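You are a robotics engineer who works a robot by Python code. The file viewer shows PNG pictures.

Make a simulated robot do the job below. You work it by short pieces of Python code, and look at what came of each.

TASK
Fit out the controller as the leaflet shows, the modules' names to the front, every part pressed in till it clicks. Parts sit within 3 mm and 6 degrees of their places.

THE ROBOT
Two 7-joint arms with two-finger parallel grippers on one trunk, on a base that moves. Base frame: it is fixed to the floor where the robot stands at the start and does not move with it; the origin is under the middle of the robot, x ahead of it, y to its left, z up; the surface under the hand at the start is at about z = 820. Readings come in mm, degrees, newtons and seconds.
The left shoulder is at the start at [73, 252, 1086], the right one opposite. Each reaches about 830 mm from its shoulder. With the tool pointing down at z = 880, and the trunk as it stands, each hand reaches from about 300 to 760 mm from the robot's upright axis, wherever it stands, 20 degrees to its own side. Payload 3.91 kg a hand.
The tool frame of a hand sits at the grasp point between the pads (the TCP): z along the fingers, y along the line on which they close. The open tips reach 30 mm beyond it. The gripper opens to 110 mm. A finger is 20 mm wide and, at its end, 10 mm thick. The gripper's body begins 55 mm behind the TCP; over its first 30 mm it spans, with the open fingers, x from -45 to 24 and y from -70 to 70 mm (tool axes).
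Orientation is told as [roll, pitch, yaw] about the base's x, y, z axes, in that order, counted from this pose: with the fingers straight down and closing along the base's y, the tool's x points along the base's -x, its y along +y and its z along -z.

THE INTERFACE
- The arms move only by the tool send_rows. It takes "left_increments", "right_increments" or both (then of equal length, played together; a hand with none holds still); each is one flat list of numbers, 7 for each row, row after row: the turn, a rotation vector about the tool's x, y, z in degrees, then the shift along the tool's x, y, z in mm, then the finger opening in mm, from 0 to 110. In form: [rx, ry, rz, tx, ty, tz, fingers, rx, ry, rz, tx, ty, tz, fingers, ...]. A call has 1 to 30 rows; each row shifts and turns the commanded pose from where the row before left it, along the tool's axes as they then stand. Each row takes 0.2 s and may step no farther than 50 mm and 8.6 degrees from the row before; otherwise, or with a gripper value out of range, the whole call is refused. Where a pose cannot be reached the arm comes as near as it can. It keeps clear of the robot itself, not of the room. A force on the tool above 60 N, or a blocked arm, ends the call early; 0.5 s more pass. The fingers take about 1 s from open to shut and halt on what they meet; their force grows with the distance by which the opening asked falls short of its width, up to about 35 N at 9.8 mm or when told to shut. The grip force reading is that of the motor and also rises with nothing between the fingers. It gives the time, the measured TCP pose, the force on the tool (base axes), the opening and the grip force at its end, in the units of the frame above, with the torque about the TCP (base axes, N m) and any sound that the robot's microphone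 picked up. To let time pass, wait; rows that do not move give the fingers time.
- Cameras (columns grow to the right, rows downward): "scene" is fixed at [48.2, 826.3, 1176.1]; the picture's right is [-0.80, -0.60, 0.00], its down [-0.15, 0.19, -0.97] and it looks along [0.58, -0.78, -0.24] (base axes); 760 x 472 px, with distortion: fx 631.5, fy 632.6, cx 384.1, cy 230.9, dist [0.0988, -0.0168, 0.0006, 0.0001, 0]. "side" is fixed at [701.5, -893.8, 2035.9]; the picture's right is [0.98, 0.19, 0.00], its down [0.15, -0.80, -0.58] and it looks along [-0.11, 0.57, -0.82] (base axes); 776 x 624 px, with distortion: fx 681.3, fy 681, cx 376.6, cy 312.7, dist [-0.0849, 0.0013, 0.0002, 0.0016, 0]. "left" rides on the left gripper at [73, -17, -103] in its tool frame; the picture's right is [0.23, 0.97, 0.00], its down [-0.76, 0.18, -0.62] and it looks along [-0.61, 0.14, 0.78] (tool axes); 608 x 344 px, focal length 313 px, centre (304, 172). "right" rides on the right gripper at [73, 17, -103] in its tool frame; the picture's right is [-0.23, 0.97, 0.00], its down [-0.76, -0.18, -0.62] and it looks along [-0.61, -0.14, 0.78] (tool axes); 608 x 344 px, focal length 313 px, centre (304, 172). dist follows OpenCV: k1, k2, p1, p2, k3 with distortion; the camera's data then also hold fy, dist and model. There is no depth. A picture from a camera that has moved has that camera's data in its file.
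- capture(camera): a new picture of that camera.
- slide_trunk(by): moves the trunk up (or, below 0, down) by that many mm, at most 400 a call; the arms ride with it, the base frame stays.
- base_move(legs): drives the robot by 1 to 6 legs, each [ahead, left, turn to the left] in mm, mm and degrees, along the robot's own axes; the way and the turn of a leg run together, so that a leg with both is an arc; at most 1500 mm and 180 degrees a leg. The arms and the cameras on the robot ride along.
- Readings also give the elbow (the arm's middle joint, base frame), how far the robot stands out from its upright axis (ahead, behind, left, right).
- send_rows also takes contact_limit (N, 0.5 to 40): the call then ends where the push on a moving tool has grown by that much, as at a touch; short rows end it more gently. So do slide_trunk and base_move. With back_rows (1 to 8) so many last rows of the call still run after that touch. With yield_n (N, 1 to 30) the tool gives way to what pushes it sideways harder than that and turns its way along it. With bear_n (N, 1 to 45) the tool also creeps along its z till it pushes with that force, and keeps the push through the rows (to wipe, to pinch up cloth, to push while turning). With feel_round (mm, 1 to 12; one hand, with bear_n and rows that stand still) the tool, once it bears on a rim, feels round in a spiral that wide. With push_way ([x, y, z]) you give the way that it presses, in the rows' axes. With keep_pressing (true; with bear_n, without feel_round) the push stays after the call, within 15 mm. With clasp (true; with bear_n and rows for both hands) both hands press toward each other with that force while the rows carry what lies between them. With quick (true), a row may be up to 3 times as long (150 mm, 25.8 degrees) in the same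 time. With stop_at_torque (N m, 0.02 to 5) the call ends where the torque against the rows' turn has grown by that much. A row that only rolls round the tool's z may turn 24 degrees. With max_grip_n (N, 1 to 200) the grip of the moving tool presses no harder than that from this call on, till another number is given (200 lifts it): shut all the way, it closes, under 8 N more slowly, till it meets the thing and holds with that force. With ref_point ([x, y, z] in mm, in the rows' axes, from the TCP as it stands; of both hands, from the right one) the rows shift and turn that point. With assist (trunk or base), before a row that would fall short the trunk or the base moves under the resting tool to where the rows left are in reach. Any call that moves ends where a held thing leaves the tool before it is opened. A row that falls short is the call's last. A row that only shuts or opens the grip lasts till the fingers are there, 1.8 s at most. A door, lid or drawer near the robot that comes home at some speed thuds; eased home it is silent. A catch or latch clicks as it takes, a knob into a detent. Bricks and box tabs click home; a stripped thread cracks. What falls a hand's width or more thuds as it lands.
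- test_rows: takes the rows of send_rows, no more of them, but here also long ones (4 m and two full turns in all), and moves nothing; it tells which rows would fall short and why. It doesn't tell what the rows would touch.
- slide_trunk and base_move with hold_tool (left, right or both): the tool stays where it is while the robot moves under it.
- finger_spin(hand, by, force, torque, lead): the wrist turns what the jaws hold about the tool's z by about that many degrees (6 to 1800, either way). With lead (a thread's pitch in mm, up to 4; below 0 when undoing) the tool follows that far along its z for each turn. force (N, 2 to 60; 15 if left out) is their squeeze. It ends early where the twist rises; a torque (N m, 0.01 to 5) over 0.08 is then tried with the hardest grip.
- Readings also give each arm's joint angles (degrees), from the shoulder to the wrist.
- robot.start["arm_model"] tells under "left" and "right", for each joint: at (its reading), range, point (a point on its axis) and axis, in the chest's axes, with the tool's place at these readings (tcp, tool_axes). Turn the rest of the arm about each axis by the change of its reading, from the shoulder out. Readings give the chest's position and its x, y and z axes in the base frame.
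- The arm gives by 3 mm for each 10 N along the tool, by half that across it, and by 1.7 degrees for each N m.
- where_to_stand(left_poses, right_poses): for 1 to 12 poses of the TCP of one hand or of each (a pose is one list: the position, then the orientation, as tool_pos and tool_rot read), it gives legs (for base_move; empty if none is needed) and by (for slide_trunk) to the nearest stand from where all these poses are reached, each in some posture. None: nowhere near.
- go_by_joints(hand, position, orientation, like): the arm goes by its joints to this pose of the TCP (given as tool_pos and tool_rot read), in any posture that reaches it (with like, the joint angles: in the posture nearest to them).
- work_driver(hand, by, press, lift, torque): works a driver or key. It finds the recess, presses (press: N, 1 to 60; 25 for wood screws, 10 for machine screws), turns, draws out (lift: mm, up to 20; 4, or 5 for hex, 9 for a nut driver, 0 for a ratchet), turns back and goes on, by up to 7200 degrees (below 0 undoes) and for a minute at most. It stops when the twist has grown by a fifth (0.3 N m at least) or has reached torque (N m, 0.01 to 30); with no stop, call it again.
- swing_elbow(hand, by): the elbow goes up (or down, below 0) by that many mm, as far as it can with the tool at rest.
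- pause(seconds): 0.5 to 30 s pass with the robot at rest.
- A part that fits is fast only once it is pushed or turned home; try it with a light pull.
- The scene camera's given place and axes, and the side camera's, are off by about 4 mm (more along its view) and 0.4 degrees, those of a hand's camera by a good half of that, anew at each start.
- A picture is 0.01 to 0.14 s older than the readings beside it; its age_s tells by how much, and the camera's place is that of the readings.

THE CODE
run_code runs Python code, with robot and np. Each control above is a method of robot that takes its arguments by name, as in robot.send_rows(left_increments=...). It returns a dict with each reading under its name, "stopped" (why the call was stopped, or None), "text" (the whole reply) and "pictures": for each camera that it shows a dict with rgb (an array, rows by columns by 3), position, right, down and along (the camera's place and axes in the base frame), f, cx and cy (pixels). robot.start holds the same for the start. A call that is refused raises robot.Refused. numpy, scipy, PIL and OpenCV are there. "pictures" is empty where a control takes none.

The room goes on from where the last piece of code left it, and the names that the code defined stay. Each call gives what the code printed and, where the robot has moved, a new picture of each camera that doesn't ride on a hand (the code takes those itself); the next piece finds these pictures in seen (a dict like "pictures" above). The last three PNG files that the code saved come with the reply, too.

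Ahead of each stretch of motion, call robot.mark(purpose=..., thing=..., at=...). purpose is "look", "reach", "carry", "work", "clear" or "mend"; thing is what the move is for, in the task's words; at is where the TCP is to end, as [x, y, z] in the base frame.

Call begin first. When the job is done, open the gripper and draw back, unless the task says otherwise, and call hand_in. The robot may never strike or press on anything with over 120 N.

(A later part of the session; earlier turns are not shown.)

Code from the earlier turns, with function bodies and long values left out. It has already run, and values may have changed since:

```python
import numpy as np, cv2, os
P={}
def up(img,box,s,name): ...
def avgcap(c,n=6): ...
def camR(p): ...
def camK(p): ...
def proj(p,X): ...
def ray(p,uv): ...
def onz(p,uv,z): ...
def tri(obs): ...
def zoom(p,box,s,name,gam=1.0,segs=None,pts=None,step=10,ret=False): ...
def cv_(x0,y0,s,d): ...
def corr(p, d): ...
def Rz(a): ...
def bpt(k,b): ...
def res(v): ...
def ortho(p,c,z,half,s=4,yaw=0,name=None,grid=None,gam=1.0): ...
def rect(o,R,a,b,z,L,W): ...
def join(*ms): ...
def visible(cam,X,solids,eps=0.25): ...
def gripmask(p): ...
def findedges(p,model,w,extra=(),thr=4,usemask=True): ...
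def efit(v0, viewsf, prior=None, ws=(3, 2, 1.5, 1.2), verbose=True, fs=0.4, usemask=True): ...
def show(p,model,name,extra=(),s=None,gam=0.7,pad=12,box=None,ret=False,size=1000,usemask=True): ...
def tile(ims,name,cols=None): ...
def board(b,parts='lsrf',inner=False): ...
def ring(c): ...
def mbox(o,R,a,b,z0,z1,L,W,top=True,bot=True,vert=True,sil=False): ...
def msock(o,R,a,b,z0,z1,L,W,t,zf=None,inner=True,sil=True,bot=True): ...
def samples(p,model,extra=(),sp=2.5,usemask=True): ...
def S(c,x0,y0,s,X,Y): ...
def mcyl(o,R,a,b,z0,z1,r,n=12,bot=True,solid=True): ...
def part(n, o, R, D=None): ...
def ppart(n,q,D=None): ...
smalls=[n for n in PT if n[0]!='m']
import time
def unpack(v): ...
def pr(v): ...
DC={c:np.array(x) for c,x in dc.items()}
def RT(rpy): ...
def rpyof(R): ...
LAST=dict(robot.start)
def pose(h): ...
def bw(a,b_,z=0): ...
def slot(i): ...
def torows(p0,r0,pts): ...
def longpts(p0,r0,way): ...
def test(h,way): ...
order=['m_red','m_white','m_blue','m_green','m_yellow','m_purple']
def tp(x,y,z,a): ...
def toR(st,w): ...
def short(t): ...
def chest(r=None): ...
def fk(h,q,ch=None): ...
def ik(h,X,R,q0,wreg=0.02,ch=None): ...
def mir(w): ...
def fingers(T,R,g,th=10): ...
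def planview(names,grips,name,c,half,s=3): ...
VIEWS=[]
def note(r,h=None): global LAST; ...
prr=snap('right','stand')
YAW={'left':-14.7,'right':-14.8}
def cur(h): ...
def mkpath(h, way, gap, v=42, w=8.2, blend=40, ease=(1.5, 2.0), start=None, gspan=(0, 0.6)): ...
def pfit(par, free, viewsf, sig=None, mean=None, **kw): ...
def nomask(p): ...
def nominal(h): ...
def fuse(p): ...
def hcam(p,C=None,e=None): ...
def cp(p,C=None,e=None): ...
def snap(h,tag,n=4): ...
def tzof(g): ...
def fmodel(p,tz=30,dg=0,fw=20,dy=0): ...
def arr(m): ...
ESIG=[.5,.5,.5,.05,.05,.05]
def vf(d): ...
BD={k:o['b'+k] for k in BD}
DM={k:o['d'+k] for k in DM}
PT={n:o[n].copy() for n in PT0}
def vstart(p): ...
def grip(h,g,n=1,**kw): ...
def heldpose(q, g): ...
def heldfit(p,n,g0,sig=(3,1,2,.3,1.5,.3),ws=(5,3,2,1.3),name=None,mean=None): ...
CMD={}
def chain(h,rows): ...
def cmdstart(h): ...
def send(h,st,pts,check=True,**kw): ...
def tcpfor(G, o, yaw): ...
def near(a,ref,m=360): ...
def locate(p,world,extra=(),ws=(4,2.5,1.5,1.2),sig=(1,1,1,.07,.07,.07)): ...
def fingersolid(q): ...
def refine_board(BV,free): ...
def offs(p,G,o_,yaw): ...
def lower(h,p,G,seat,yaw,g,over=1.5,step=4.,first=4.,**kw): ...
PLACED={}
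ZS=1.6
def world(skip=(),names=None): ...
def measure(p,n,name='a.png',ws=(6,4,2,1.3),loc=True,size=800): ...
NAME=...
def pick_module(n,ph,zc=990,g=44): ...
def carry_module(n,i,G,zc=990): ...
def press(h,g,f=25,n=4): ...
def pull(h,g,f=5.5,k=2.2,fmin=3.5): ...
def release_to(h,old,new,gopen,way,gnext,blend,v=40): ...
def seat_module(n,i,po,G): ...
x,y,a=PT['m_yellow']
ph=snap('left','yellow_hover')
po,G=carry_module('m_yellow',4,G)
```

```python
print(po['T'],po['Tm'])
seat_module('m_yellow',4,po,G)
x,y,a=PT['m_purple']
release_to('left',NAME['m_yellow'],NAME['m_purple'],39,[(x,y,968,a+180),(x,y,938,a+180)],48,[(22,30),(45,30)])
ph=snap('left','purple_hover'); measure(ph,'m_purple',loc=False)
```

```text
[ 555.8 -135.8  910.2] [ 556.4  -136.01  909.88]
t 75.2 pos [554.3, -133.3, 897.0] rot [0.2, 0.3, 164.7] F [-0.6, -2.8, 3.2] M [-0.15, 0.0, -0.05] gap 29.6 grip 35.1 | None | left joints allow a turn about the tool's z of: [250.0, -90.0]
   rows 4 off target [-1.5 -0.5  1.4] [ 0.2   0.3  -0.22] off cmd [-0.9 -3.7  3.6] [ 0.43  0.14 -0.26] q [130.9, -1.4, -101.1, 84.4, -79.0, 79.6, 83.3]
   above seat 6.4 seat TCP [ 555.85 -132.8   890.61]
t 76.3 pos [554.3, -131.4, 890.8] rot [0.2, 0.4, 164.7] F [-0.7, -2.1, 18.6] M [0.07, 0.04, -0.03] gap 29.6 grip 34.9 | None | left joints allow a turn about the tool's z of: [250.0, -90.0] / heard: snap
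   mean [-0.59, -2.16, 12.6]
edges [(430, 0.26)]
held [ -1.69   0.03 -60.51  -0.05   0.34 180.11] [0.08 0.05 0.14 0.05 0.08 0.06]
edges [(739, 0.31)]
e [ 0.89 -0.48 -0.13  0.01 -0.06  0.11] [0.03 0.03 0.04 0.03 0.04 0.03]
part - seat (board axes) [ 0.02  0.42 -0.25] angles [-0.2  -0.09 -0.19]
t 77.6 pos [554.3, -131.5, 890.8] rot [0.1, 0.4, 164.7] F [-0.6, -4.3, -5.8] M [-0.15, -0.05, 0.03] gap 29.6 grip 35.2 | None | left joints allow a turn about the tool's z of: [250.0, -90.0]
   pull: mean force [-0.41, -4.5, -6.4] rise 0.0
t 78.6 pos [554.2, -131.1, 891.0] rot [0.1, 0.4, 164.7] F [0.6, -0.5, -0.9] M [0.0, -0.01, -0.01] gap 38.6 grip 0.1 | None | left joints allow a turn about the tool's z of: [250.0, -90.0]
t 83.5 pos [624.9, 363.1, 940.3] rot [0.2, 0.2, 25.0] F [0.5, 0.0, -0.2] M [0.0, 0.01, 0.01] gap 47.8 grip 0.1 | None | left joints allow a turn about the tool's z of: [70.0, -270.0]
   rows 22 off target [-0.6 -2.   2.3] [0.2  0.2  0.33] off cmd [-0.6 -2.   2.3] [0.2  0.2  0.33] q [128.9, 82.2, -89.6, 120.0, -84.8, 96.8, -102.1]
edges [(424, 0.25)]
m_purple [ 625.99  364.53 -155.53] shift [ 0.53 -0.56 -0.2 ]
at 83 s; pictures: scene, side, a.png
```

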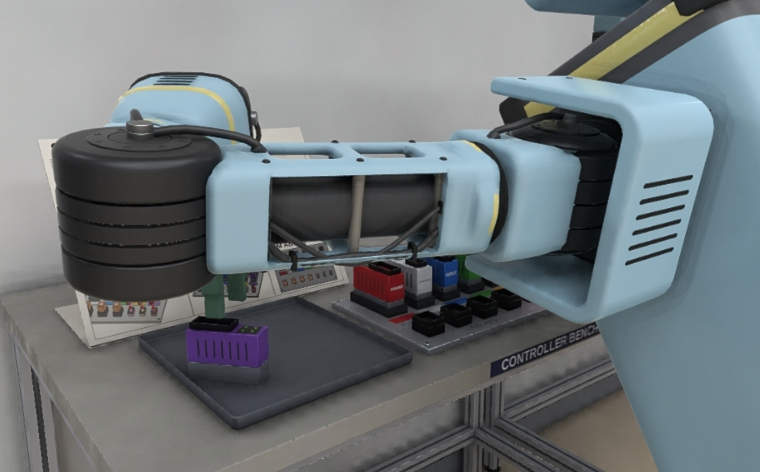

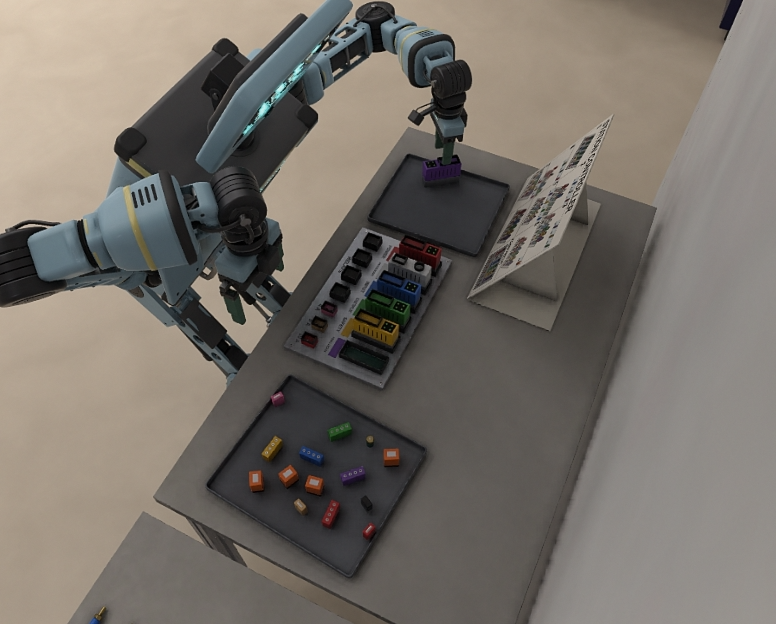

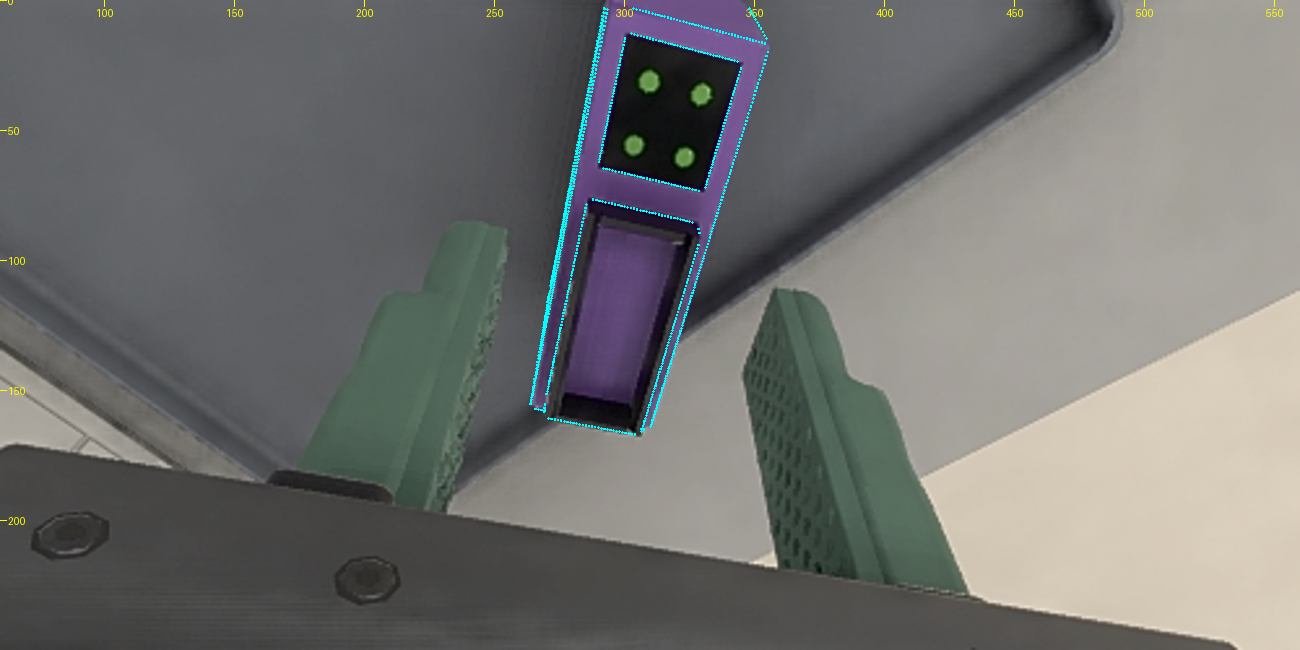

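```python
x,y,a=PT['m_purple']; s_=slot(5)
def test(h,way):
    p,r=cur(h); return robot.test_rows(**{h+'_increments':torows(p,r,longpts(p,r,way))})['text']
t=test('left',[(x,y,886,a+180),(x,y,990,a+180),(*s_[:2],990,165),(*s_[:2],892,165),(*s_[:2],880,165)]); print(t)
assert 'every' in t
G=pick_module('m_purple',ph,g=48)
po,G=carry_module('m_purple',5,G)
```

```text
every row is in reach
t 84.9 pos [626.7, 366.4, 886.2] rot [0.2, 0.3, 24.6] F [0.1, 1.2, 0.0] M [0.02, 0.01, 0.03] gap 47.8 grip 0.0 | None | left joints allow a turn about the tool's z of: [60.0, -270.0]
   rows 5 off target [0.7 1.9 0.2] [0.2  0.3  0.13] off cmd [0.3 0.5 2.3] [0.41 0.47 0.39] q [122.3, 82.7, -92.5, 120.3, -90.3, 89.2, -103.1]
t 85.4 pos [626.8, 366.4, 886.2] rot [0.2, 0.3, 24.6] F [0.6, 0.6, 0.4] M [-0.01, -0.03, 0.0] gap 29.5 grip 35.1 | None | left joints allow a turn about the tool's z of: [60.0, -270.0]
edges [(444, 0.26)]
held [ -1.54  -0.35 -62.46   0.33  -0.22 180.07] [0.18 0.05 0.14 0.05 0.16 0.06]
t 91.0 pos [542.8, -187.3, 910.4] rot [-0.4, -0.4, 165.2] F [0.9, 0.6, -0.7] M [-0.02, 0.02, 0.05] gap 29.5 grip 35.2 | None | left joints allow a turn about the tool's z of: [250.0, -90.0]
   rows 24 off target [1.3 0.1 0.4] [-0.4  -0.4   0.14] off cmd [1.3 0.1 0.4] [-0.4  -0.4   0.14] q [129.1, -11.8, -96.5, 70.2, -79.4, 85.6, 81.0]
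edges [(394, 0.27)]
held [ -1.62  -0.59 -62.39   0.51  -0.22 180.  ] [0.08 0.06 0.14 0.06 0.08 0.06]
edges [(939, 0.39)]
e [ 0.42  0.07  0.75 -0.04  0.04  0.  ] [0.04 0.04 0.05 0.02 0.04 0.02]
part - seat (board axes) [ 1.16  0.3  20.58] angles [0.88 0.28 0.1 ]
at 91 s; pictures: scene, side, a.png
```

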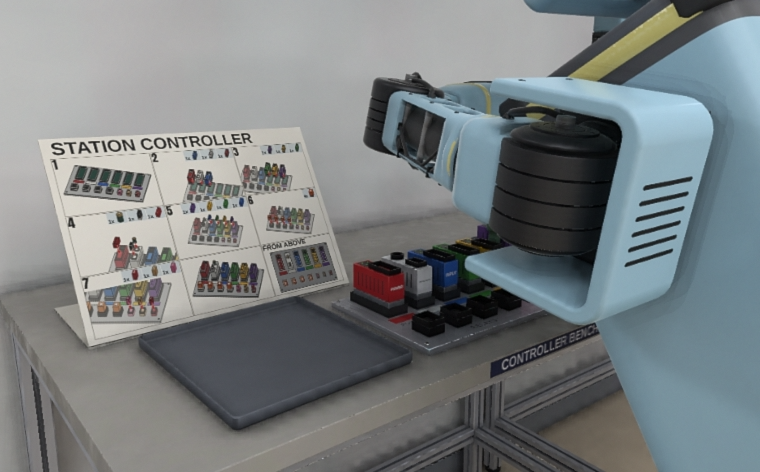

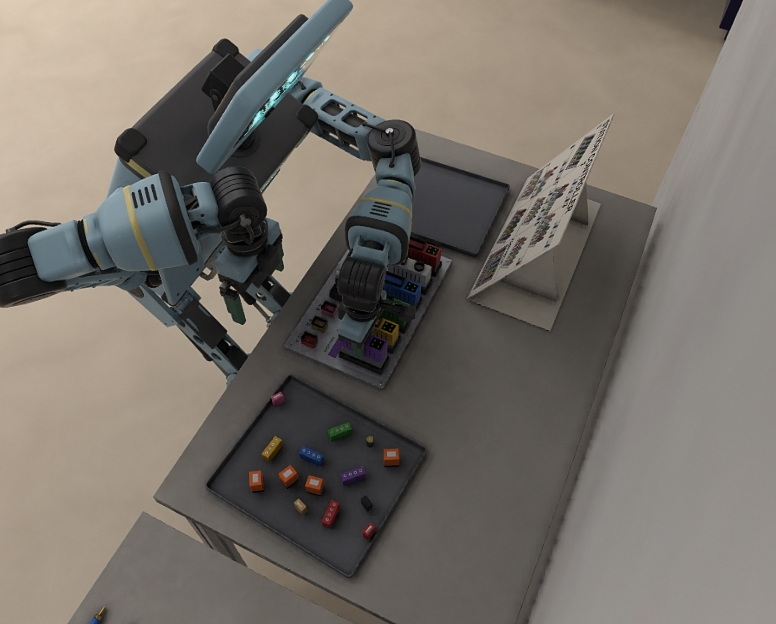

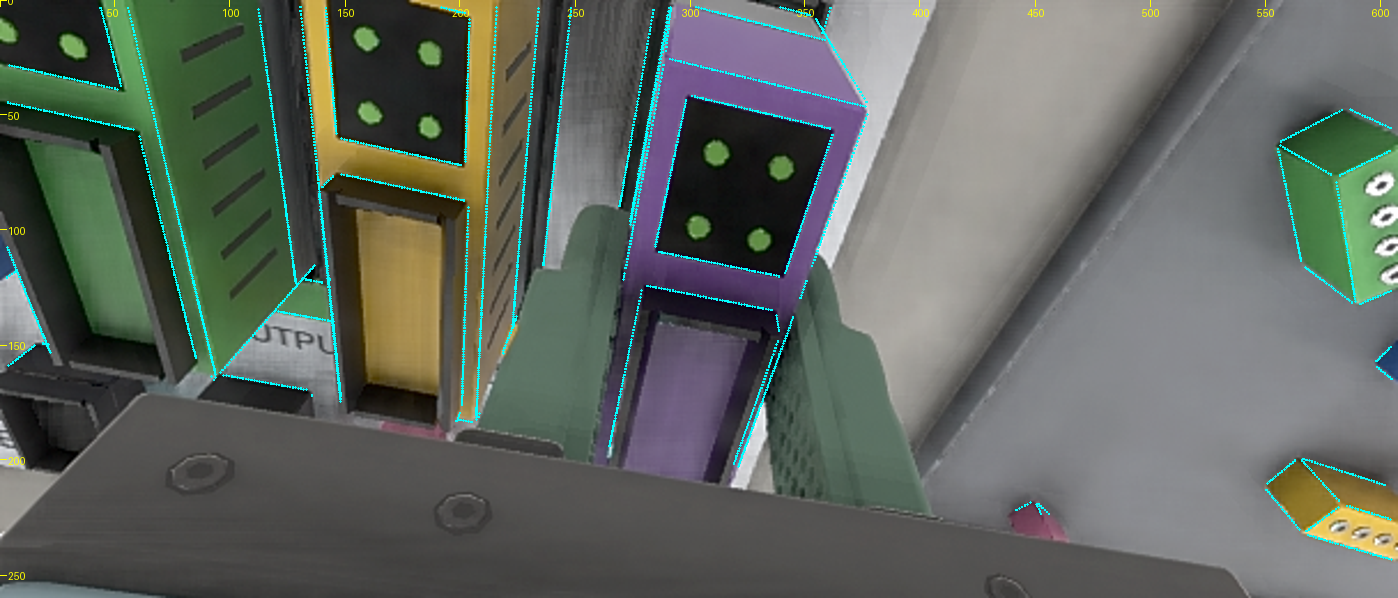

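```python
seat_module('m_purple',5,po,G)
```

```text
t 92.2 pos [541.6, -186.8, 900.7] rot [0.1, 0.3, 165.2] F [-1.4, 0.5, 3.4] M [0.03, 0.02, -0.01] gap 29.5 grip 35.2 | None | left joints allow a turn about the tool's z of: [250.0, -90.0]
   rows 4 off target [0.2 0.8 3.1] [0.1  0.3  0.08] off cmd [1.6 0.1 4.7] [-0.27 -0.2   0.24] q [128.2, -11.2, -97.3, 71.8, -80.8, 83.8, 82.1]
   above seat 8.1 seat TCP [ 541.37 -187.57  892.55]
t 93.4 pos [541.2, -186.3, 891.5] rot [0.2, 0.2, 165.2] F [2.4, 2.8, 17.8] M [0.09, 0.11, -0.04] gap 29.5 grip 35.4 | None | left joints allow a turn about the tool's z of: [250.0, -90.0] / heard: snap
   mean [0.64, 1.1, 12.39]
edges [(399, 0.26)]
held [ -0.91  -0.66 -62.52   0.6    0.3  179.97] [0.08 0.06 0.14 0.06 0.08 0.06]
edges [(676, 0.31)]
e [ 0.75 -0.74  1.15 -0.01 -0.01  0.04] [0.03 0.04 0.05 0.03 0.05 0.02]
part - seat (board axes) [-0.12  0.53 -0.01] angles [0.39 0.12 0.11]
t 94.7 pos [541.2, -186.3, 891.6] rot [0.2, 0.2, 165.2] F [-1.2, 0.6, -8.6] M [-0.04, 0.02, 0.05] gap 29.5 grip 35.0 | None | left joints allow a turn about the tool's z of: [250.0, -90.0]
   pull: mean force [-1.02, -0.09, -8.08] rise 0.1
at 95 s; pictures: scene, side
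```

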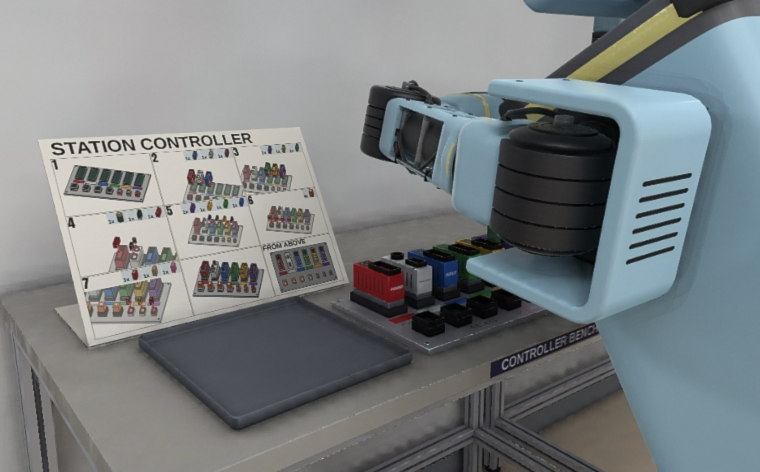

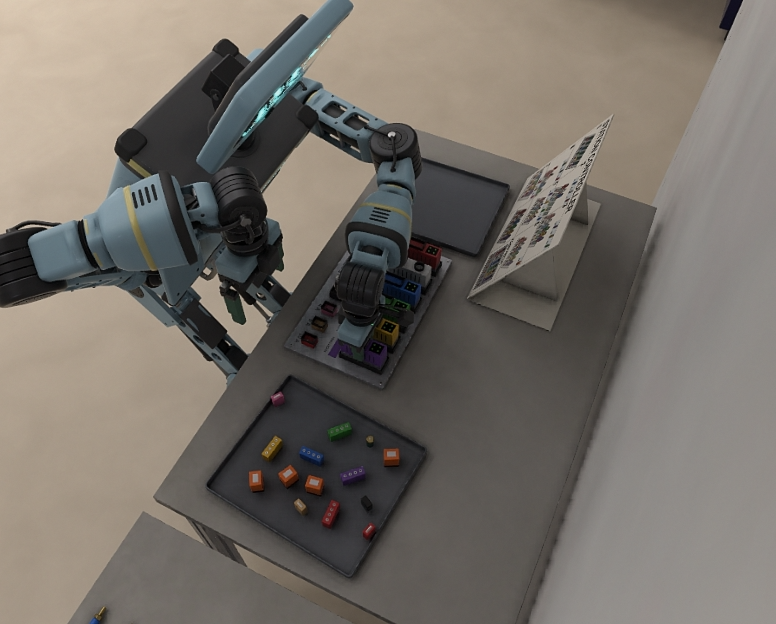

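```python
p,r=cur('left')
robot.mark(purpose='clear',thing=NAME['m_purple'],at=[680.,400.,1010.])
grip('left',39); p,r=cur('left')
st,pts=mkpath('left',[(p[0],p[1],985,r[2]),(680,400,1010,165)],(39,60),v=45,blend=[(45,80)],ease=(2,3),gspan=(.4,.8))
send('left',st,pts)
q0=np.array(LAST['right_joint angles']); print(q0)
x,y,a=PT['t_red']
rng=np.random.default_rng(0)
for ya in (a,a-180):
    sols=[]
    for s3 in (1,-1):
      for s6 in (1,-1):
        for j1 in (140,30):
          seed=np.array([j1,75 if j1>90 else 110,s3*100,110,s6*s3*90,s6*90,0.])
          q,e=ik('right',np.array([x,y,900]),RT([0,0,ya]),seed)
          if e<1.5:
            path=[fk('right',q0+(q-q0)*t) for t in np.linspace(0,1,9)]
            print(round(ya),q.round(0),'elbow',fk('right',q)[2][3].round(0),'dq',np.abs(q-q0).max().round(0),'tilt',max(np.degrees(np.arccos(-P_[1][2,2])) for P_ in path).round(0),'z',[int(P_[0][2]) for P_ in path])
```

```text
t 96.2 pos [541.4, -186.4, 891.9] rot [0.2, 0.2, 165.2] F [-0.1, -0.2, -0.3] M [0.03, 0.0, 0.02] gap 38.8 grip 0.2 | None | left joints allow a turn about the tool's z of: [250.0, -90.0]
t 100.3 pos [680.8, 399.0, 1013.3] rot [0.0, 0.2, 164.8] F [0.4, 0.1, -0.8] M [0.0, 0.01, -0.03] gap 59.6 grip 0.1 | None | left joints allow a turn about the tool's z of: [200.0, -140.0]
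   rows 18 off target [ 0.8 -1.   3.3] [ 0.   0.2 -0.2] off cmd [ 0.3 -0.4  1. ] [-0.16 -0.1   0.04] q [137.2, 76.8, -88.2, 103.0, -82.3, 106.1, 27.0]
[ 26.  133.9  39.8 118.2 142.6 -91.1  47.1]
79 [130. -14. 102.  80.  80.  82.  22.] elbow [ 465. -227. 1128.] dq 173.0 tilt 157.0 z [1164, 1313, 1482, 1537, 1412, 1170, 952, 861, 900]
79 [ 131.   61. -104.   80.  -84.   86.  105.] elbow [ 243. -509. 1110.] dq 227.0 tilt 104.0 z [1164, 1206, 1254, 1272, 1246, 1174, 1062, 945, 900]
79 [-16. 147.   3.  80. -31.  53.  83.] elbow [ 307. -425. 1253.] dq 174.0 tilt 69.0 z [1164, 1156, 1165, 1176, 1167, 1123, 1045, 958, 900]
79 [ 129.   61. -101.   80.   95.  -87.  -75.] elbow [ 243. -510. 1104.] dq 141.0 tilt 26.0 z [1164, 1171, 1147, 1097, 1034, 973, 926, 899, 900]
79 [107.  60. -68.  80.  81. -99. -76.] elbow [ 245. -508. 1048.] dq 123.0 tilt 20.0 z [1164, 1173, 1157, 1116, 1059, 1000, 948, 913, 899]
-101 [  91.   54.  -41.   80. -112.  110.  -79.] elbow [ 258. -493.  997.] dq 255.0 tilt 117.0 z [1164, 1224, 1314, 1364, 1341, 1243, 1097, 961, 899]
-101 [ 130.  -14.  102.   80. -100.  -82.   22.] elbow [ 465. -227. 1128.] dq 243.0 tilt 101.0 z [1164, 1290, 1403, 1398, 1251, 1044, 892, 850, 900]
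-101 [ 102.  -10.   60.   80.  -66. -111.   26.] elbow [ 452. -246.  990.] dq 208.0 tilt 67.0 z [1164, 1236, 1287, 1276, 1192, 1067, 954, 893, 899]
-101 [ 129.   61. -101.   80.  -85.   87.  -75.] elbow [ 243. -510. 1104.] dq 228.0 tilt 104.0 z [1164, 1207, 1258, 1277, 1252, 1179, 1065, 946, 900]
-101 [107.  60. -68.  80. -99.  99. -76.] elbow [ 245. -508. 1048.] dq 241.0 tilt 111.0 z [1164, 1215, 1288, 1328, 1307, 1221, 1088, 957, 899]
-101 [ 131.   61. -104.   80.   96.  -86.  105.] elbow [ 243. -509. 1110.] dq 144.0 tilt 27.0 z [1164, 1170, 1146, 1095, 1031, 970, 924, 898, 900]
-101 [ 104.   59.  -63.   80.   79. -100.  104.] elbow [ 247. -506. 1040.] dq 103.0 tilt 19.0 z [1164, 1174, 1158, 1118, 1062, 1003, 951, 915, 899]
at 100 s; pictures: scene, side
```

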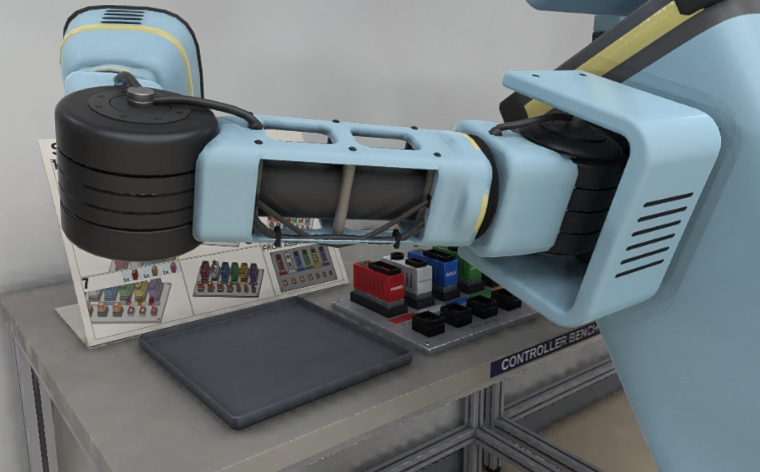

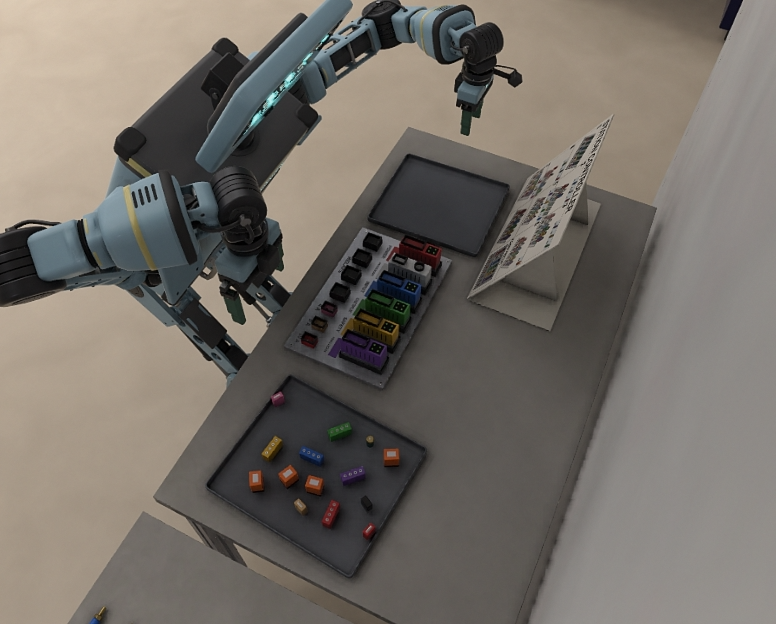

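```python
sd=snap('side','s2',6)
for n in smalls:
    if n=='o_bat': continue
    o=pfit({'q':PT[n][:3]},['q'],lambda d:[(cp(sd),ppart(n,d['q']),())],ws=(2,1.3),verbose=False); print(n,(o['q']-PT[n]).round(1),end='; ')
Qs=cp(P['scene']); Qd=cp(P['side']); Qr=cp(P['right']); Qr2=cp(prr)
print()
print(tri([(Qd,(195+482/5,360+76/5)),(Qr,(646/2,93/2)),(Qs,(592,275))]))
print(tri([(Qd,(195+1155/5,360+447/5)),(Qr,(601/2,422/2)),(Qs,(472,237.5))]))
zoom(P['scene'],(465,200,695,295),6,'a.png',.8)
d=np.abs(sd['rgb'].astype(int)-P['side']['rgb']).max(2)[360:590,195:440]; print(d.max())
```

```text
y_A [-0.   0.  -0.3]; y_B [-0.3  0.2  1.5]; y_C [-0.1  0.1  0.6]; y_D [-0.7 -0.3 -0.4]; t_green [0.4 0.3 0.8]; t_blue [0.2 0.1 0.7]; t_yellow [-0.1 -0.   0.7]; t_purple [ 0.2 -0.   0.7]; t_red [-0.2  0.  -0. ]; u_pink [-0.2 -0.3 -0.1]; u_tan [ 0.1 -0.1 -0.4]; u_red [-0.5  1.1  1.5]; e_card [ 0.1 -0.1 -0.5]; 
(array([ 402.95, -256.14,  832.62]), [array([-1.8,  0.1]), array([0.7, 2. ]), array([-0.8,  0.6])])
(array([ 698.08, -361.75,  833.52]), [array([-0.4, -0.6]), array([-0.7,  0.6]), array([-0.3,  0.6])])
156
at 100 s; pictures: a.png
```

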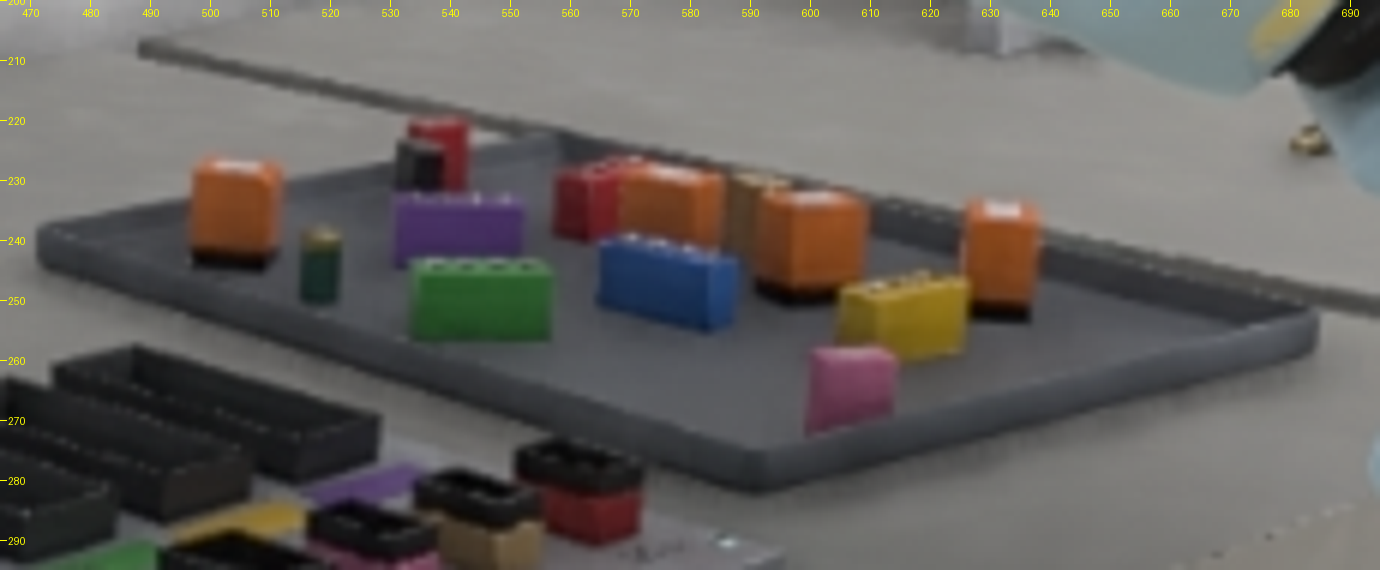

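```python
NAME.update({'t_red':'red terminal plug','t_blue':'blue terminal plug','t_green':'green terminal plug','t_yellow':'yellow terminal plug','t_purple':'purple terminal plug','e_card':'black memory card','o_bat':'battery','y_A':'relay','y_B':'relay','y_C':'relay','y_D':'relay','u_pink':'pink 4 A fuse','u_tan':'tan 5 A fuse','u_red':'red 10 A fuse'})
x,y,a=PT['t_red']; ya=a-180
q,e=ik('right',np.array([x,y,955]),RT([0,0,ya]),np.array([120,60,-80,80,88,-94,104.])); print(q,e)
robot.mark(purpose='reach',thing=NAME['t_red'],at=[float(x),float(y),866.])
r=robot.go_by_joints(hand='right',position=[float(x),float(y),955.],orientation=[0.,0.,float(ya)],like=[float(v) for v in q]); note(r,'right'); YAW['right']=ya; print(r['right_joint angles'])
ph=snap('right','tred_high')
show(cp(ph),world(),'a.png',box=[0,0,608,270],s=2.3)
```

```text
[ 122.01   60.67  -80.62   78.98   88.52 -100.21  104.76] 0.0009463216940493645
t 104.8 pos [550.1, -521.7, 953.8] rot [-0.2, 0.1, -101.4] F [-0.3, 0.0, -0.2] M [0.01, 0.0, -0.01] gap 110.1 grip 0.1 | None | 
[118.8, 60.1, -75.5, 78.5, 86.6, -102.2, 104.5]
at 105 s; pictures: scene, side, a.png
```

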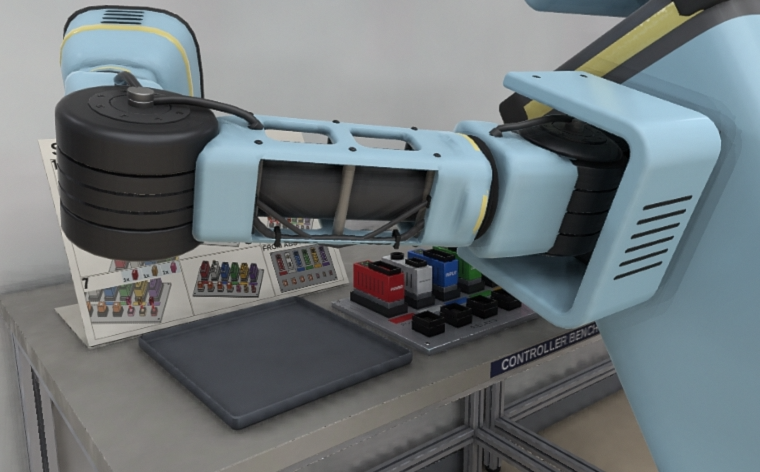

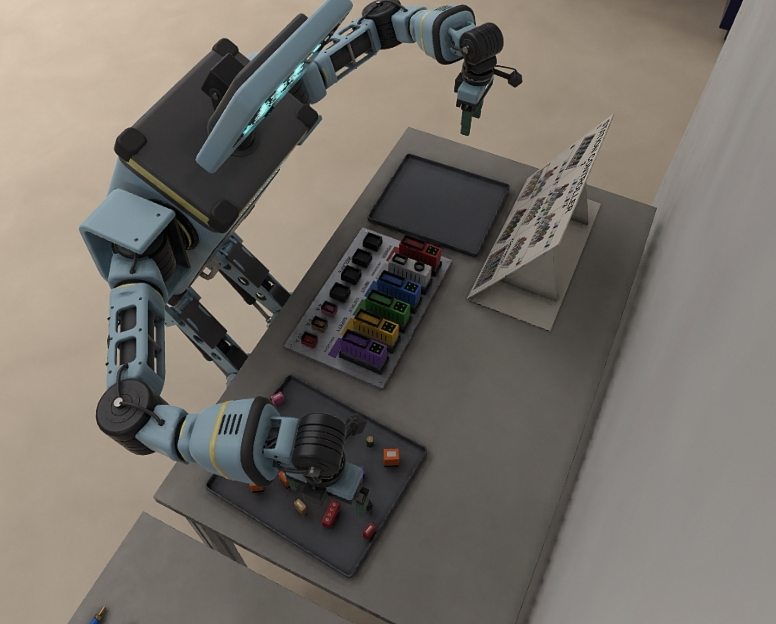

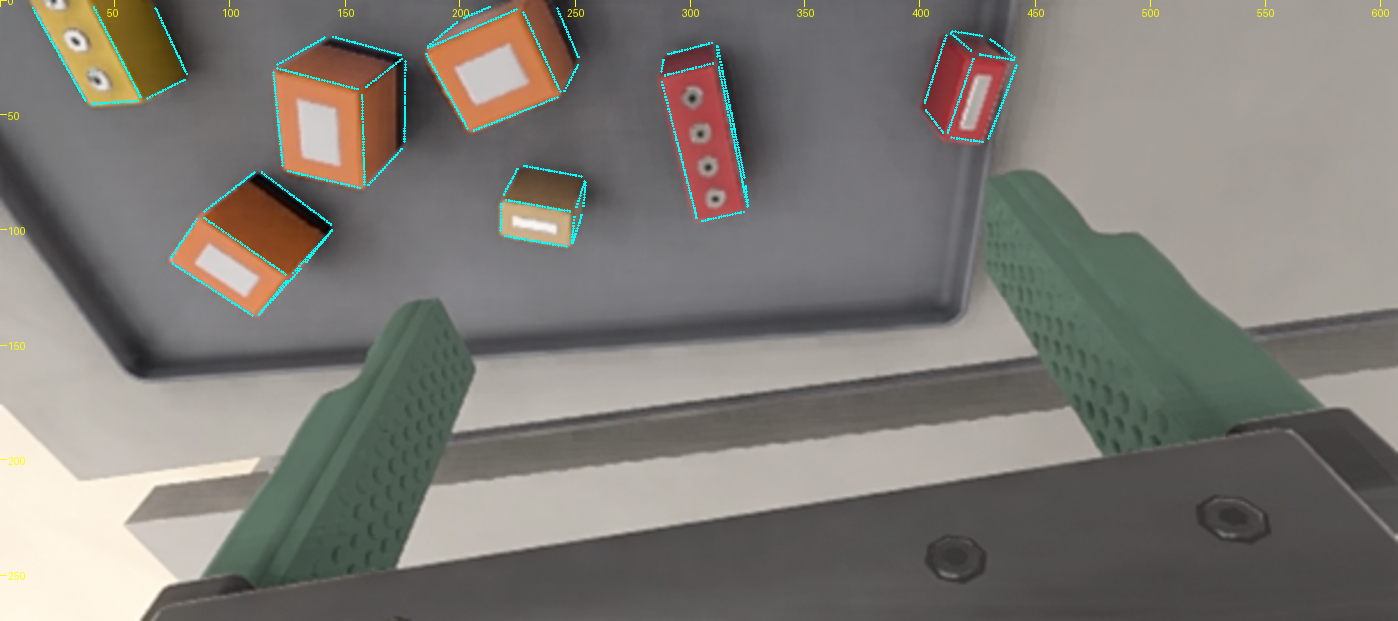

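```python
ZM=BD['z']+ZS+DM['mH']
def modseat(i,a): return np.r_[bw(BD['sa']+a,(2.5-i)*BD['pitch'])[:2],ZM]
ZR=13.3
def SEATS():
    S_={'t_red':modseat(0,DM['ka']),'e_card':modseat(1,DM['ca']),'o_bat':modseat(1,DM['ba']),'t_blue':modseat(2,DM['ka']),'t_green':modseat(3,DM['ka']),'t_yellow':modseat(4,DM['ka']),'t_purple':modseat(5,DM['ka'])}
    for i in range(4): S_[f'r{i}']=bw(BD['ra'],BD['rb']-i*BD['rp'],ZR)
    for i,n in enumerate(['u_pink','u_tan','u_red']): S_[n]=bw(BD['ra'],BD['fb']-i*BD['fp'],ZR)
    return S_
ST=SEATS()
for n,s_ in [(n,ST[n]) for n in ST if n in PT]+[('y_A',ST['r0']),('y_B',ST['r1']),('y_C',ST['r2']),('y_D',ST['r3'])]:
    x,y,a=PT[n][:3]; a=near(a,-15,180) if n!='t_red' else a-180
    print(n,round(a),short(test('right',[(x,y,920,a),(x,y,864,a),(x,y,975,a),(*s_[:2],975,-15),(*s_[:2],s_[2]+30,-15)])))
locate(ph,world())
x,y,a=PT['t_red']; ya=a-180
st,pts=mkpath('right',[(x,y,892,ya)],(110,30),v=14,start=vstart(ph),gspan=(-.2,.5),ease=(1,2))
CMD['right']=(st[0],RT(st[1]))
send('right',st,pts)
ph=snap('right','tred_hover'); measure(ph,'t_red')
```

```text
t_red -101 ok
e_card -43 ok
o_bat -1 ok
t_blue -14 ok
t_green 33 ok
t_yellow 69 ok
t_purple 31 ok
u_pink 44 ok
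u_tan -36 ok
u_red 58 ok
y_A 12 ok
y_B -5 ok
y_C 51 ok
y_D -72 ok
edges [(581, 0.29)]
e [ 1.14  0.32  1.3   0.02 -0.01 -0.03] [0.1  0.13 0.11 0.06 0.05 0.03]
t 106.6 pos [549.2, -520.9, 892.1] rot [0.2, -0.1, -101.4] F [-0.4, -0.4, -0.7] M [0.0, -0.03, -0.01] gap 30.3 grip 0.0 | None | right joints allow a turn about the tool's z of: [60.0, -270.0]
   rows 7 off target [-1.6 -0.2  0.1] [ 0.2  -0.1  -0.06] off cmd [-1.6 -0.2  0.1] [ 0.2  -0.1  -0.06] q [111.6, 61.4, -76.1, 80.6, 84.5, -94.8, 105.0]
edges [(631, 0.33)]
e [ 1.47  0.94  1.28 -0.02 -0.1   0.08] [0.05 0.06 0.07 0.05 0.03 0.02]
edges [(133, 0.22)]
t_red [ 551.25 -520.56   78.62] shift [ 0.45  0.15 -0.04]
at 107 s; pictures: scene, side, a.png
```

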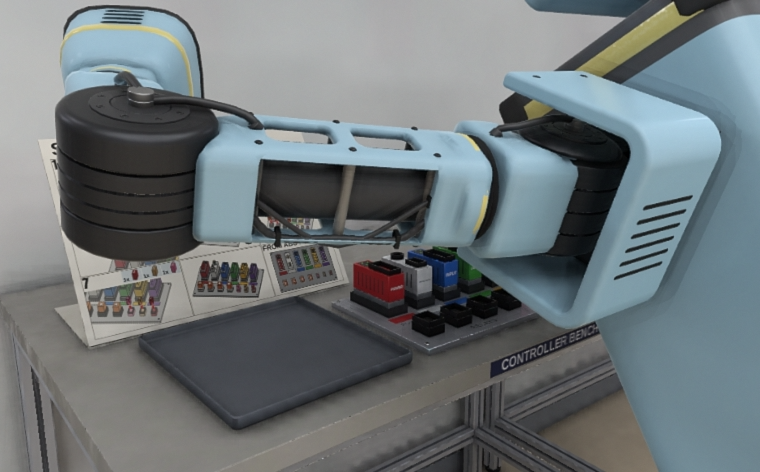

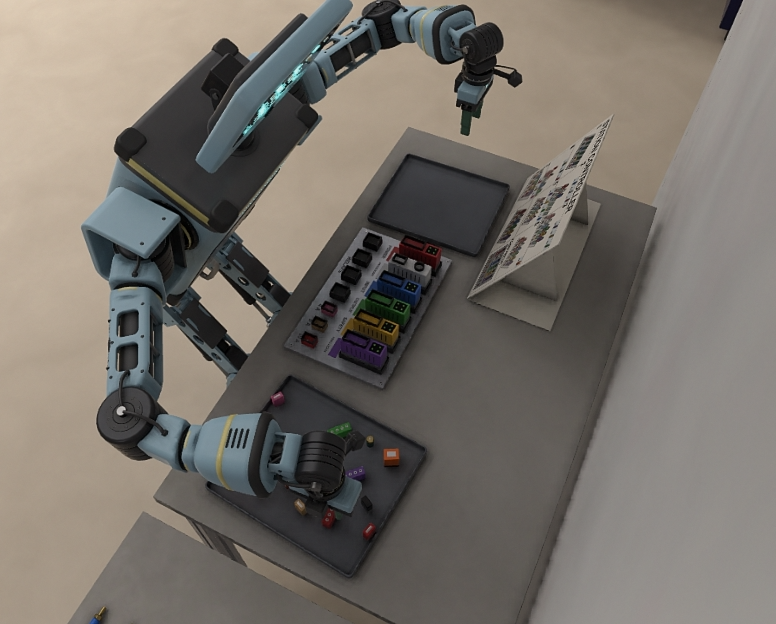

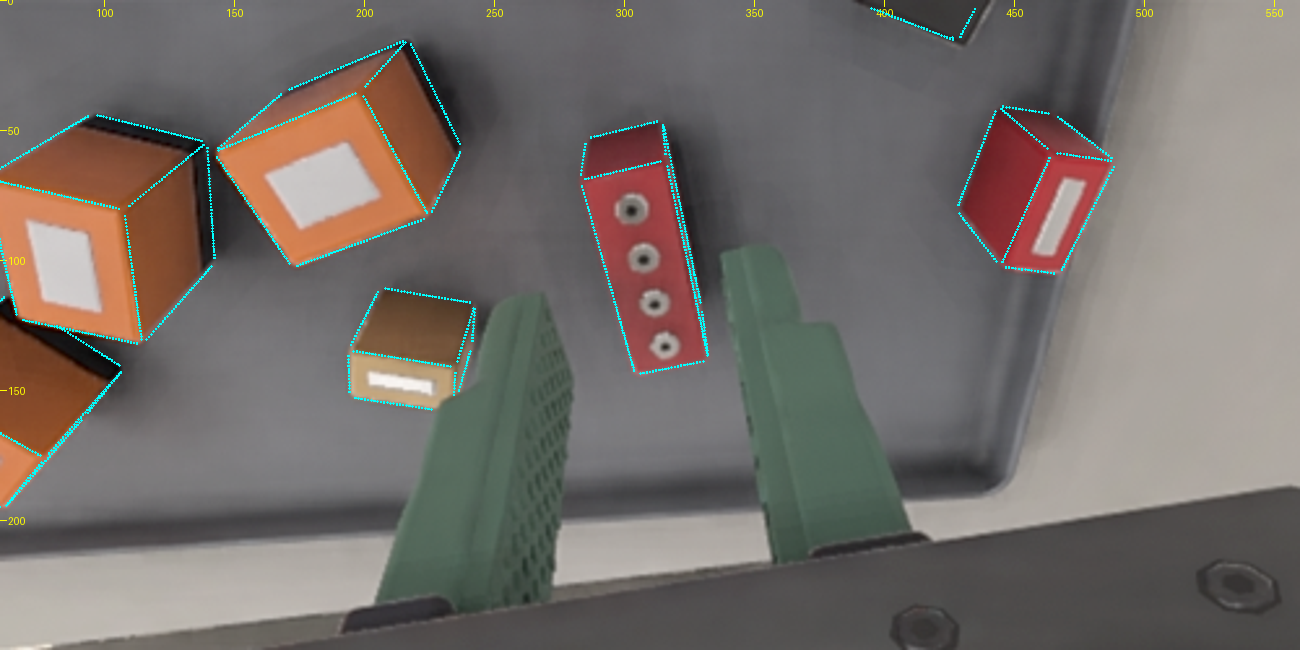

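```python
V={p['tag']:p for p in VIEWS if 'hand' in p and p['tag']!='stand'}
RV=[P['right'],prr,V['tred_high'],V['tred_hover']]
def refine_right(RV,states,freeparts,freed):
    par={'d'+k:v for k,v in DM.items()}; par.update({n:PT[n][:3] for n in smalls}); par['Cright']=DC['right']; par['dg']=0.7; par['fw']=19.6
    par.update({f'e{i}':p['e'] for i,p in enumerate(RV)})
    sig={f'e{i}':ESIG for i in range(len(RV))}; mean={f'e{i}':np.zeros(6) for i in range(len(RV))}
    sig.update(Cright=[1.5,1.5,1.5,.14,.14,.14],dg=.3,fw=.3,dzt=.5); mean['Cright']=np.zeros(6)
    B=arr(board(BD))
    def vf(d):
        D={k:d['d'+k] for k in DM}; ms={n:ppart(n,d[n],D) for n in smalls}; w=arr(join(*ms.values()))
        out=[(cp(P['side']),w,()),(cp(P['scene']),w,())]
        for i,p in enumerate(RV):
            q=hcam(p,d['Cright'],d[f'e{i}']); out.append((q,w,()))
            if i<2: out.append((q,B,()))
            if i in(1,3): out.append((nomask(q),fmodel(q,30,d['dg'],d['fw']),()))
        return out
    o=pfit(par,['d'+k for k in freed]+freeparts+['Cright','dg','fw']+[f'e{i}' for i in range(len(RV))],vf,sig,mean,ws=(2,1.5,1.2))
    print(o['Cright'],pfit.sd['Cright'],o['dg'],o['fw'],[o[f'e{i}'] for i in range(len(RV))]); print({k:round(o['d'+k],2) for k in freed}); print({n:o[n]-PT[n][:3] for n in freeparts}); return o
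fd='zt tL tW tH yL yW yH uL uW uH eL eW eH'.split(); fp=[n for n in smalls if n!='o_bat']
oR=refine_right(RV,None,fp,fd)
```

```text
edges [(293, 0.17), (244, 0.29), (322, 0.21), (529, 0.14), (384, 0.19), (418, 0.14), (73, 0.18), (584, 0.25), (771, 0.22), (63, 0.47)]
[-0.97 -0.93  1.67 -0.2  -0.26  0.1 ] [0.12 0.2  0.21 0.05 0.04 0.03] 1.2459702380274247 19.588942982036762 [array([ 0.4 ,  0.14, -0.38, -0.05,  0.01,  0.  ]), array([ 0.26,  0.36, -0.6 ,  0.03,  0.  ,  0.  ]), array([ 0.68, -0.02,  0.24, -0.01,  0.03,  0.01]), array([ 0.79,  0.34,  0.16, -0.03,  0.  ,  0.01])]
{'zt': 823.35, 'tL': 43.54, 'tW': 16.07, 'tH': 22.88, 'yL': 27.59, 'yW': 21.66, 'yH': 34.99, 'uL': 21.85, 'uW': 11.53, 'uH': 27.04, 'eL': 19.89, 'eW': 11.36, 'eH': 29.6}
{'y_A': array([-0.18,  0.06,  0.01]), 'y_B': array([-0.18, -0.05,  0.77]), 'y_C': array([-0.16,  0.03,  0.41]), 'y_D': array([-0.27, -0.09,  0.45]), 't_green': array([-0.09,  0.02,  0.2 ]), 't_blue': array([-0.13, -0.05,  0.06]), 't_yellow': array([-0.1 ,  0.17,  0.23]), 't_purple': array([-0.04, -0.09,  0.08]), 't_red': array([-0.54, -0.04, -0.37]), 'u_pink': array([-0.26,  0.14, -0.09]), 'u_tan': array([ 0.04, -0.18,  0.06]), 'u_red': array([-0.81, -0.07,  3.33]), 'e_card': array([-0.18, -0.42, -1.23])}
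at 107 s; pictures: none, as the robot has not moved
```

```python
LV=[]
for i,n in enumerate(order):
    for t in ('_over','_in'):
        if n+t in V: LV.append((V[n+t],i))
print([(p['tag'],i) for p,i in LV])
par={'d'+k:v for k,v in DM.items()}; par.update({'b'+k:v for k,v in BD.items()}); par['zs']=ZS; par['Cleft']=DC['left']
par.update({n:np.zeros(3) for n in order}); par.update({f'e{i}':p['e'] for i,(p,_) in enumerate(LV)})
sig={f'e{i}':ESIG for i in range(len(LV))}; mean={f'e{i}':np.zeros(6) for i in range(len(LV))}
sig.update({n:[.5,.5,.3] for n in order}); sig.update(Cleft=[.15,.25,.35,.05,.04,.04],bx=.4,by=.4,bz=.4,byaw=.05,zs=.5)
def vf(d):
    D={k:d['d'+k] for k in DM}; b={k:d['b'+k] for k in BD}; Rb=Rz(b['yaw']); ob=np.array([b['x'],b['y'],b['z']])
    ms=[part(n,ob+Rb@[b['sa']+d[n][0],(2.5-i)*b['pitch']+d[n][1],d['zs']],Rz(b['yaw']+d[n][2]),D) for i,n in enumerate(order)]; B=board(b)
    out=[]
    for j,(p,i) in enumerate(LV):
        q=hcam(p,d['Cleft'],d[f'e{j}'])
        if p['tag'].endswith('_in'): out.append((q,arr(join(B,*ms[:i+1])),()))
        else: out.append((q,arr(join(B,*ms[:i])),part(order[i],*heldpose(q,np.array([-1,0,-62.3,0,0,180.])),dict(D,mL=96,mW=32))[1]))
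    return out
fd2='mL mW mH mG ka kL kW kH da dL dW ca cL cW cH ba bR'.split()
t0=time.time()
oL=pfit(par,['d'+k for k in fd2]+['bx','by','bz','byaw','bsH','zs','Cleft']+order+[f'e{i}' for i in range(len(LV))],vf,sig,mean,ws=(1.8,1.3))
print(time.time()-t0,{k:round(oL['d'+k],2) for k in fd2},[round(oL[k],2) for k in ['bx','by','bz','byaw','bsH','zs']],oL['Cleft'],{n:oL[n] for n in order}); print(np.array([oL[f'e{i}'] for i in range(len(LV))]))
```

```text
[('m_white_over', 1), ('m_white_in', 1), ('m_blue_over', 2), ('m_blue_in', 2), ('m_green_over', 3), ('m_green_in', 3), ('m_yellow_over', 4), ('m_yellow_in', 4), ('m_purple_over', 5), ('m_purple_in', 5)]
edges [(1043, 0.17), (1368, 0.18), (1155, 0.16), (1585, 0.21), (1012, 0.19), (1310, 0.16), (784, 0.2), (1188, 0.21), (771, 0.23), (1032, 0.21)]
60.91188454627991 {'mL': 89.22, 'mW': 29.98, 'mH': 60.06, 'mG': 21.12, 'ka': -16.84, 'kL': 51.59, 'kW': 22.84, 'kH': 8.56, 'da': 27.94, 'dL': 24.93, 'dW': 21.91, 'ca': -24.59, 'cL': 28.95, 'cW': 18.86, 'cH': 8.5, 'ba': 21.56, 'bR': 11.19} [531.94, -39.41, 828.3, -14.9, 15.02, 1.67] [ 0.85  2.45 -0.45  0.17 -0.12  0.07] {'m_red': array([ 0.26,  0.05, -0.02]), 'm_white': array([ 0.27, -0.08, -0.11]), 'm_blue': array([0.21, 0.14, 0.17]), 'm_green': array([ 0.3 , -0.04, -0.01]), 'm_yellow': array([ 0.24,  0.17, -0.28]), 'm_purple': array([ 0.19,  0.23, -0.03])}
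[[-0.06  0.1  -0.11 -0.02 -0.04  0.04]
 [-0.16 -0.07 -0.13  0.03 -0.01 -0.02]
 [-0.14 -0.18  0.37 -0.02 -0.01 -0.02]
 [ 0.31  0.01 -0.39 -0.11 -0.01  0.02]
 [-0.43 -0.06  0.33  0.01  0.05  0.01]
 [ 0.39  0.07  0.17  0.07 -0.02  0.02]
 [-0.32  0.28  0.21  0.02 -0.01  0.  ]
 [ 0.44 -0.45 -0.4  -0.   -0.   -0.01]
 [ 0.11  0.25  0.18  0.04  0.02 -0.  ]
 [ 0.11 -0.32  0.19 -0.07 -0.03 -0.01]]
at 107 s; pictures: none, as the robot has not moved
```

```python
for k in fd: DM[k]=oR['d'+k]
for n in fp: PT[n]=oR[n].copy()
DC['right']=oR['Cright']
for i,p in enumerate(RV): p['e']=oR[f'e{i}']
for k in fd2: DM[k]=oL['d'+k]
for k in ('x','y','z','yaw'): BD[k]=oL['b'+k]
BD['sH']=14.5; ZS=1.75; DC['left']=oL['Cleft']
DM.update(ka=-16.3,kL=51.1,kH=8.3,ca=-24.3,cH=8.3,ba=21.8,mL=89.5,da=28.1)
for i,n in enumerate(order): PT[n]=PLACED[n]=np.r_[bw(BD['sa']+.1,(2.5-i)*BD['pitch'])[:2],BD['yaw'],BD['z']+ZS]
ZM=BD['z']+ZS+DM['mH']; ST=SEATS()
def dims(n):
    k=n[0]
    return (2*DM['oR'],2*DM['oR'],DM['oH']) if k=='o' else (DM[k+'L'],DM[k+'W'],DM[k+'H'])
def pick_small(n,ph,depth,g,**kw):
    x,y,a=PT[n][:3]; s0=vstart(ph); ya=near(a,s0[1][2],180) if n!='o_bat' else s0[1][2]; L,W,H=dims(n); z=DM['zt']+H-depth+30
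    robot.mark(purpose='reach',thing=NAME[n],at=[float(x),float(y),float(z)])
    st,pts=mkpath('right',[(x,y,s0[0][2]-7,ya),(x,y,z,ya)],g,v=11,blend=3,start=s0,ease=(1,2.5))
    r=send('right',st,pts); assert r['stopped'] is None
    r=grip('right',0,**kw); assert abs(r['right_finger_gap']-W)<2.5
    p=snap('right',n+'_grip'); q=cp(p)
    G=heldfit(p,n,[*(Rz(-ya)@(np.r_[x,y,DM['zt']]-q['T']))*[1,0,1],0,0,0],sig=(2,.5,1,.5,1.,.5),name='b.png')
    print('   grip depth',round(H+G[2]+30,1)); return G
ph=V['tred_hover']; measure(ph,'t_red',name=None,loc=False)
G=pick_small('t_red',ph,11,30)
```

```text
edges [(133, 0.19)]
t_red [ 550.73 -520.6    78.42] shift [ 0.01 -0.    0.17]
t 107.9 pos [550.6, -521.6, 865.9] rot [0.1, -0.1, -101.5] F [0.5, -0.3, 0.7] M [-0.05, 0.04, 0.01] gap 30.3 grip 0.0 | None | right joints allow a turn about the tool's z of: [60.0, -270.0]
   rows 5 off target [-0.1 -1.   0.7] [ 0.1  -0.1   0.08] off cmd [-1.6 -0.8  0.3] [ 0.22 -0.28 -0.01] q [108.8, 60.9, -76.4, 79.6, 83.6, -91.8, 104.6]
t 108.5 pos [551.5, -520.9, 865.5] rot [0.1, -0.1, -101.4] F [0.4, 0.2, -1.1] M [0.01, 0.01, 0.0] gap 14.6 grip 35.0 | None | right joints allow a turn about the tool's z of: [60.0, -270.0]
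edges [(98, 0.13)]
held [ -0.03  -0.1  -41.81   0.1   -0.42  -0.02] [0.2  0.1  0.36 0.26 0.29 0.22]
   grip depth 11.1
at 109 s; pictures: scene, side, b.png
```

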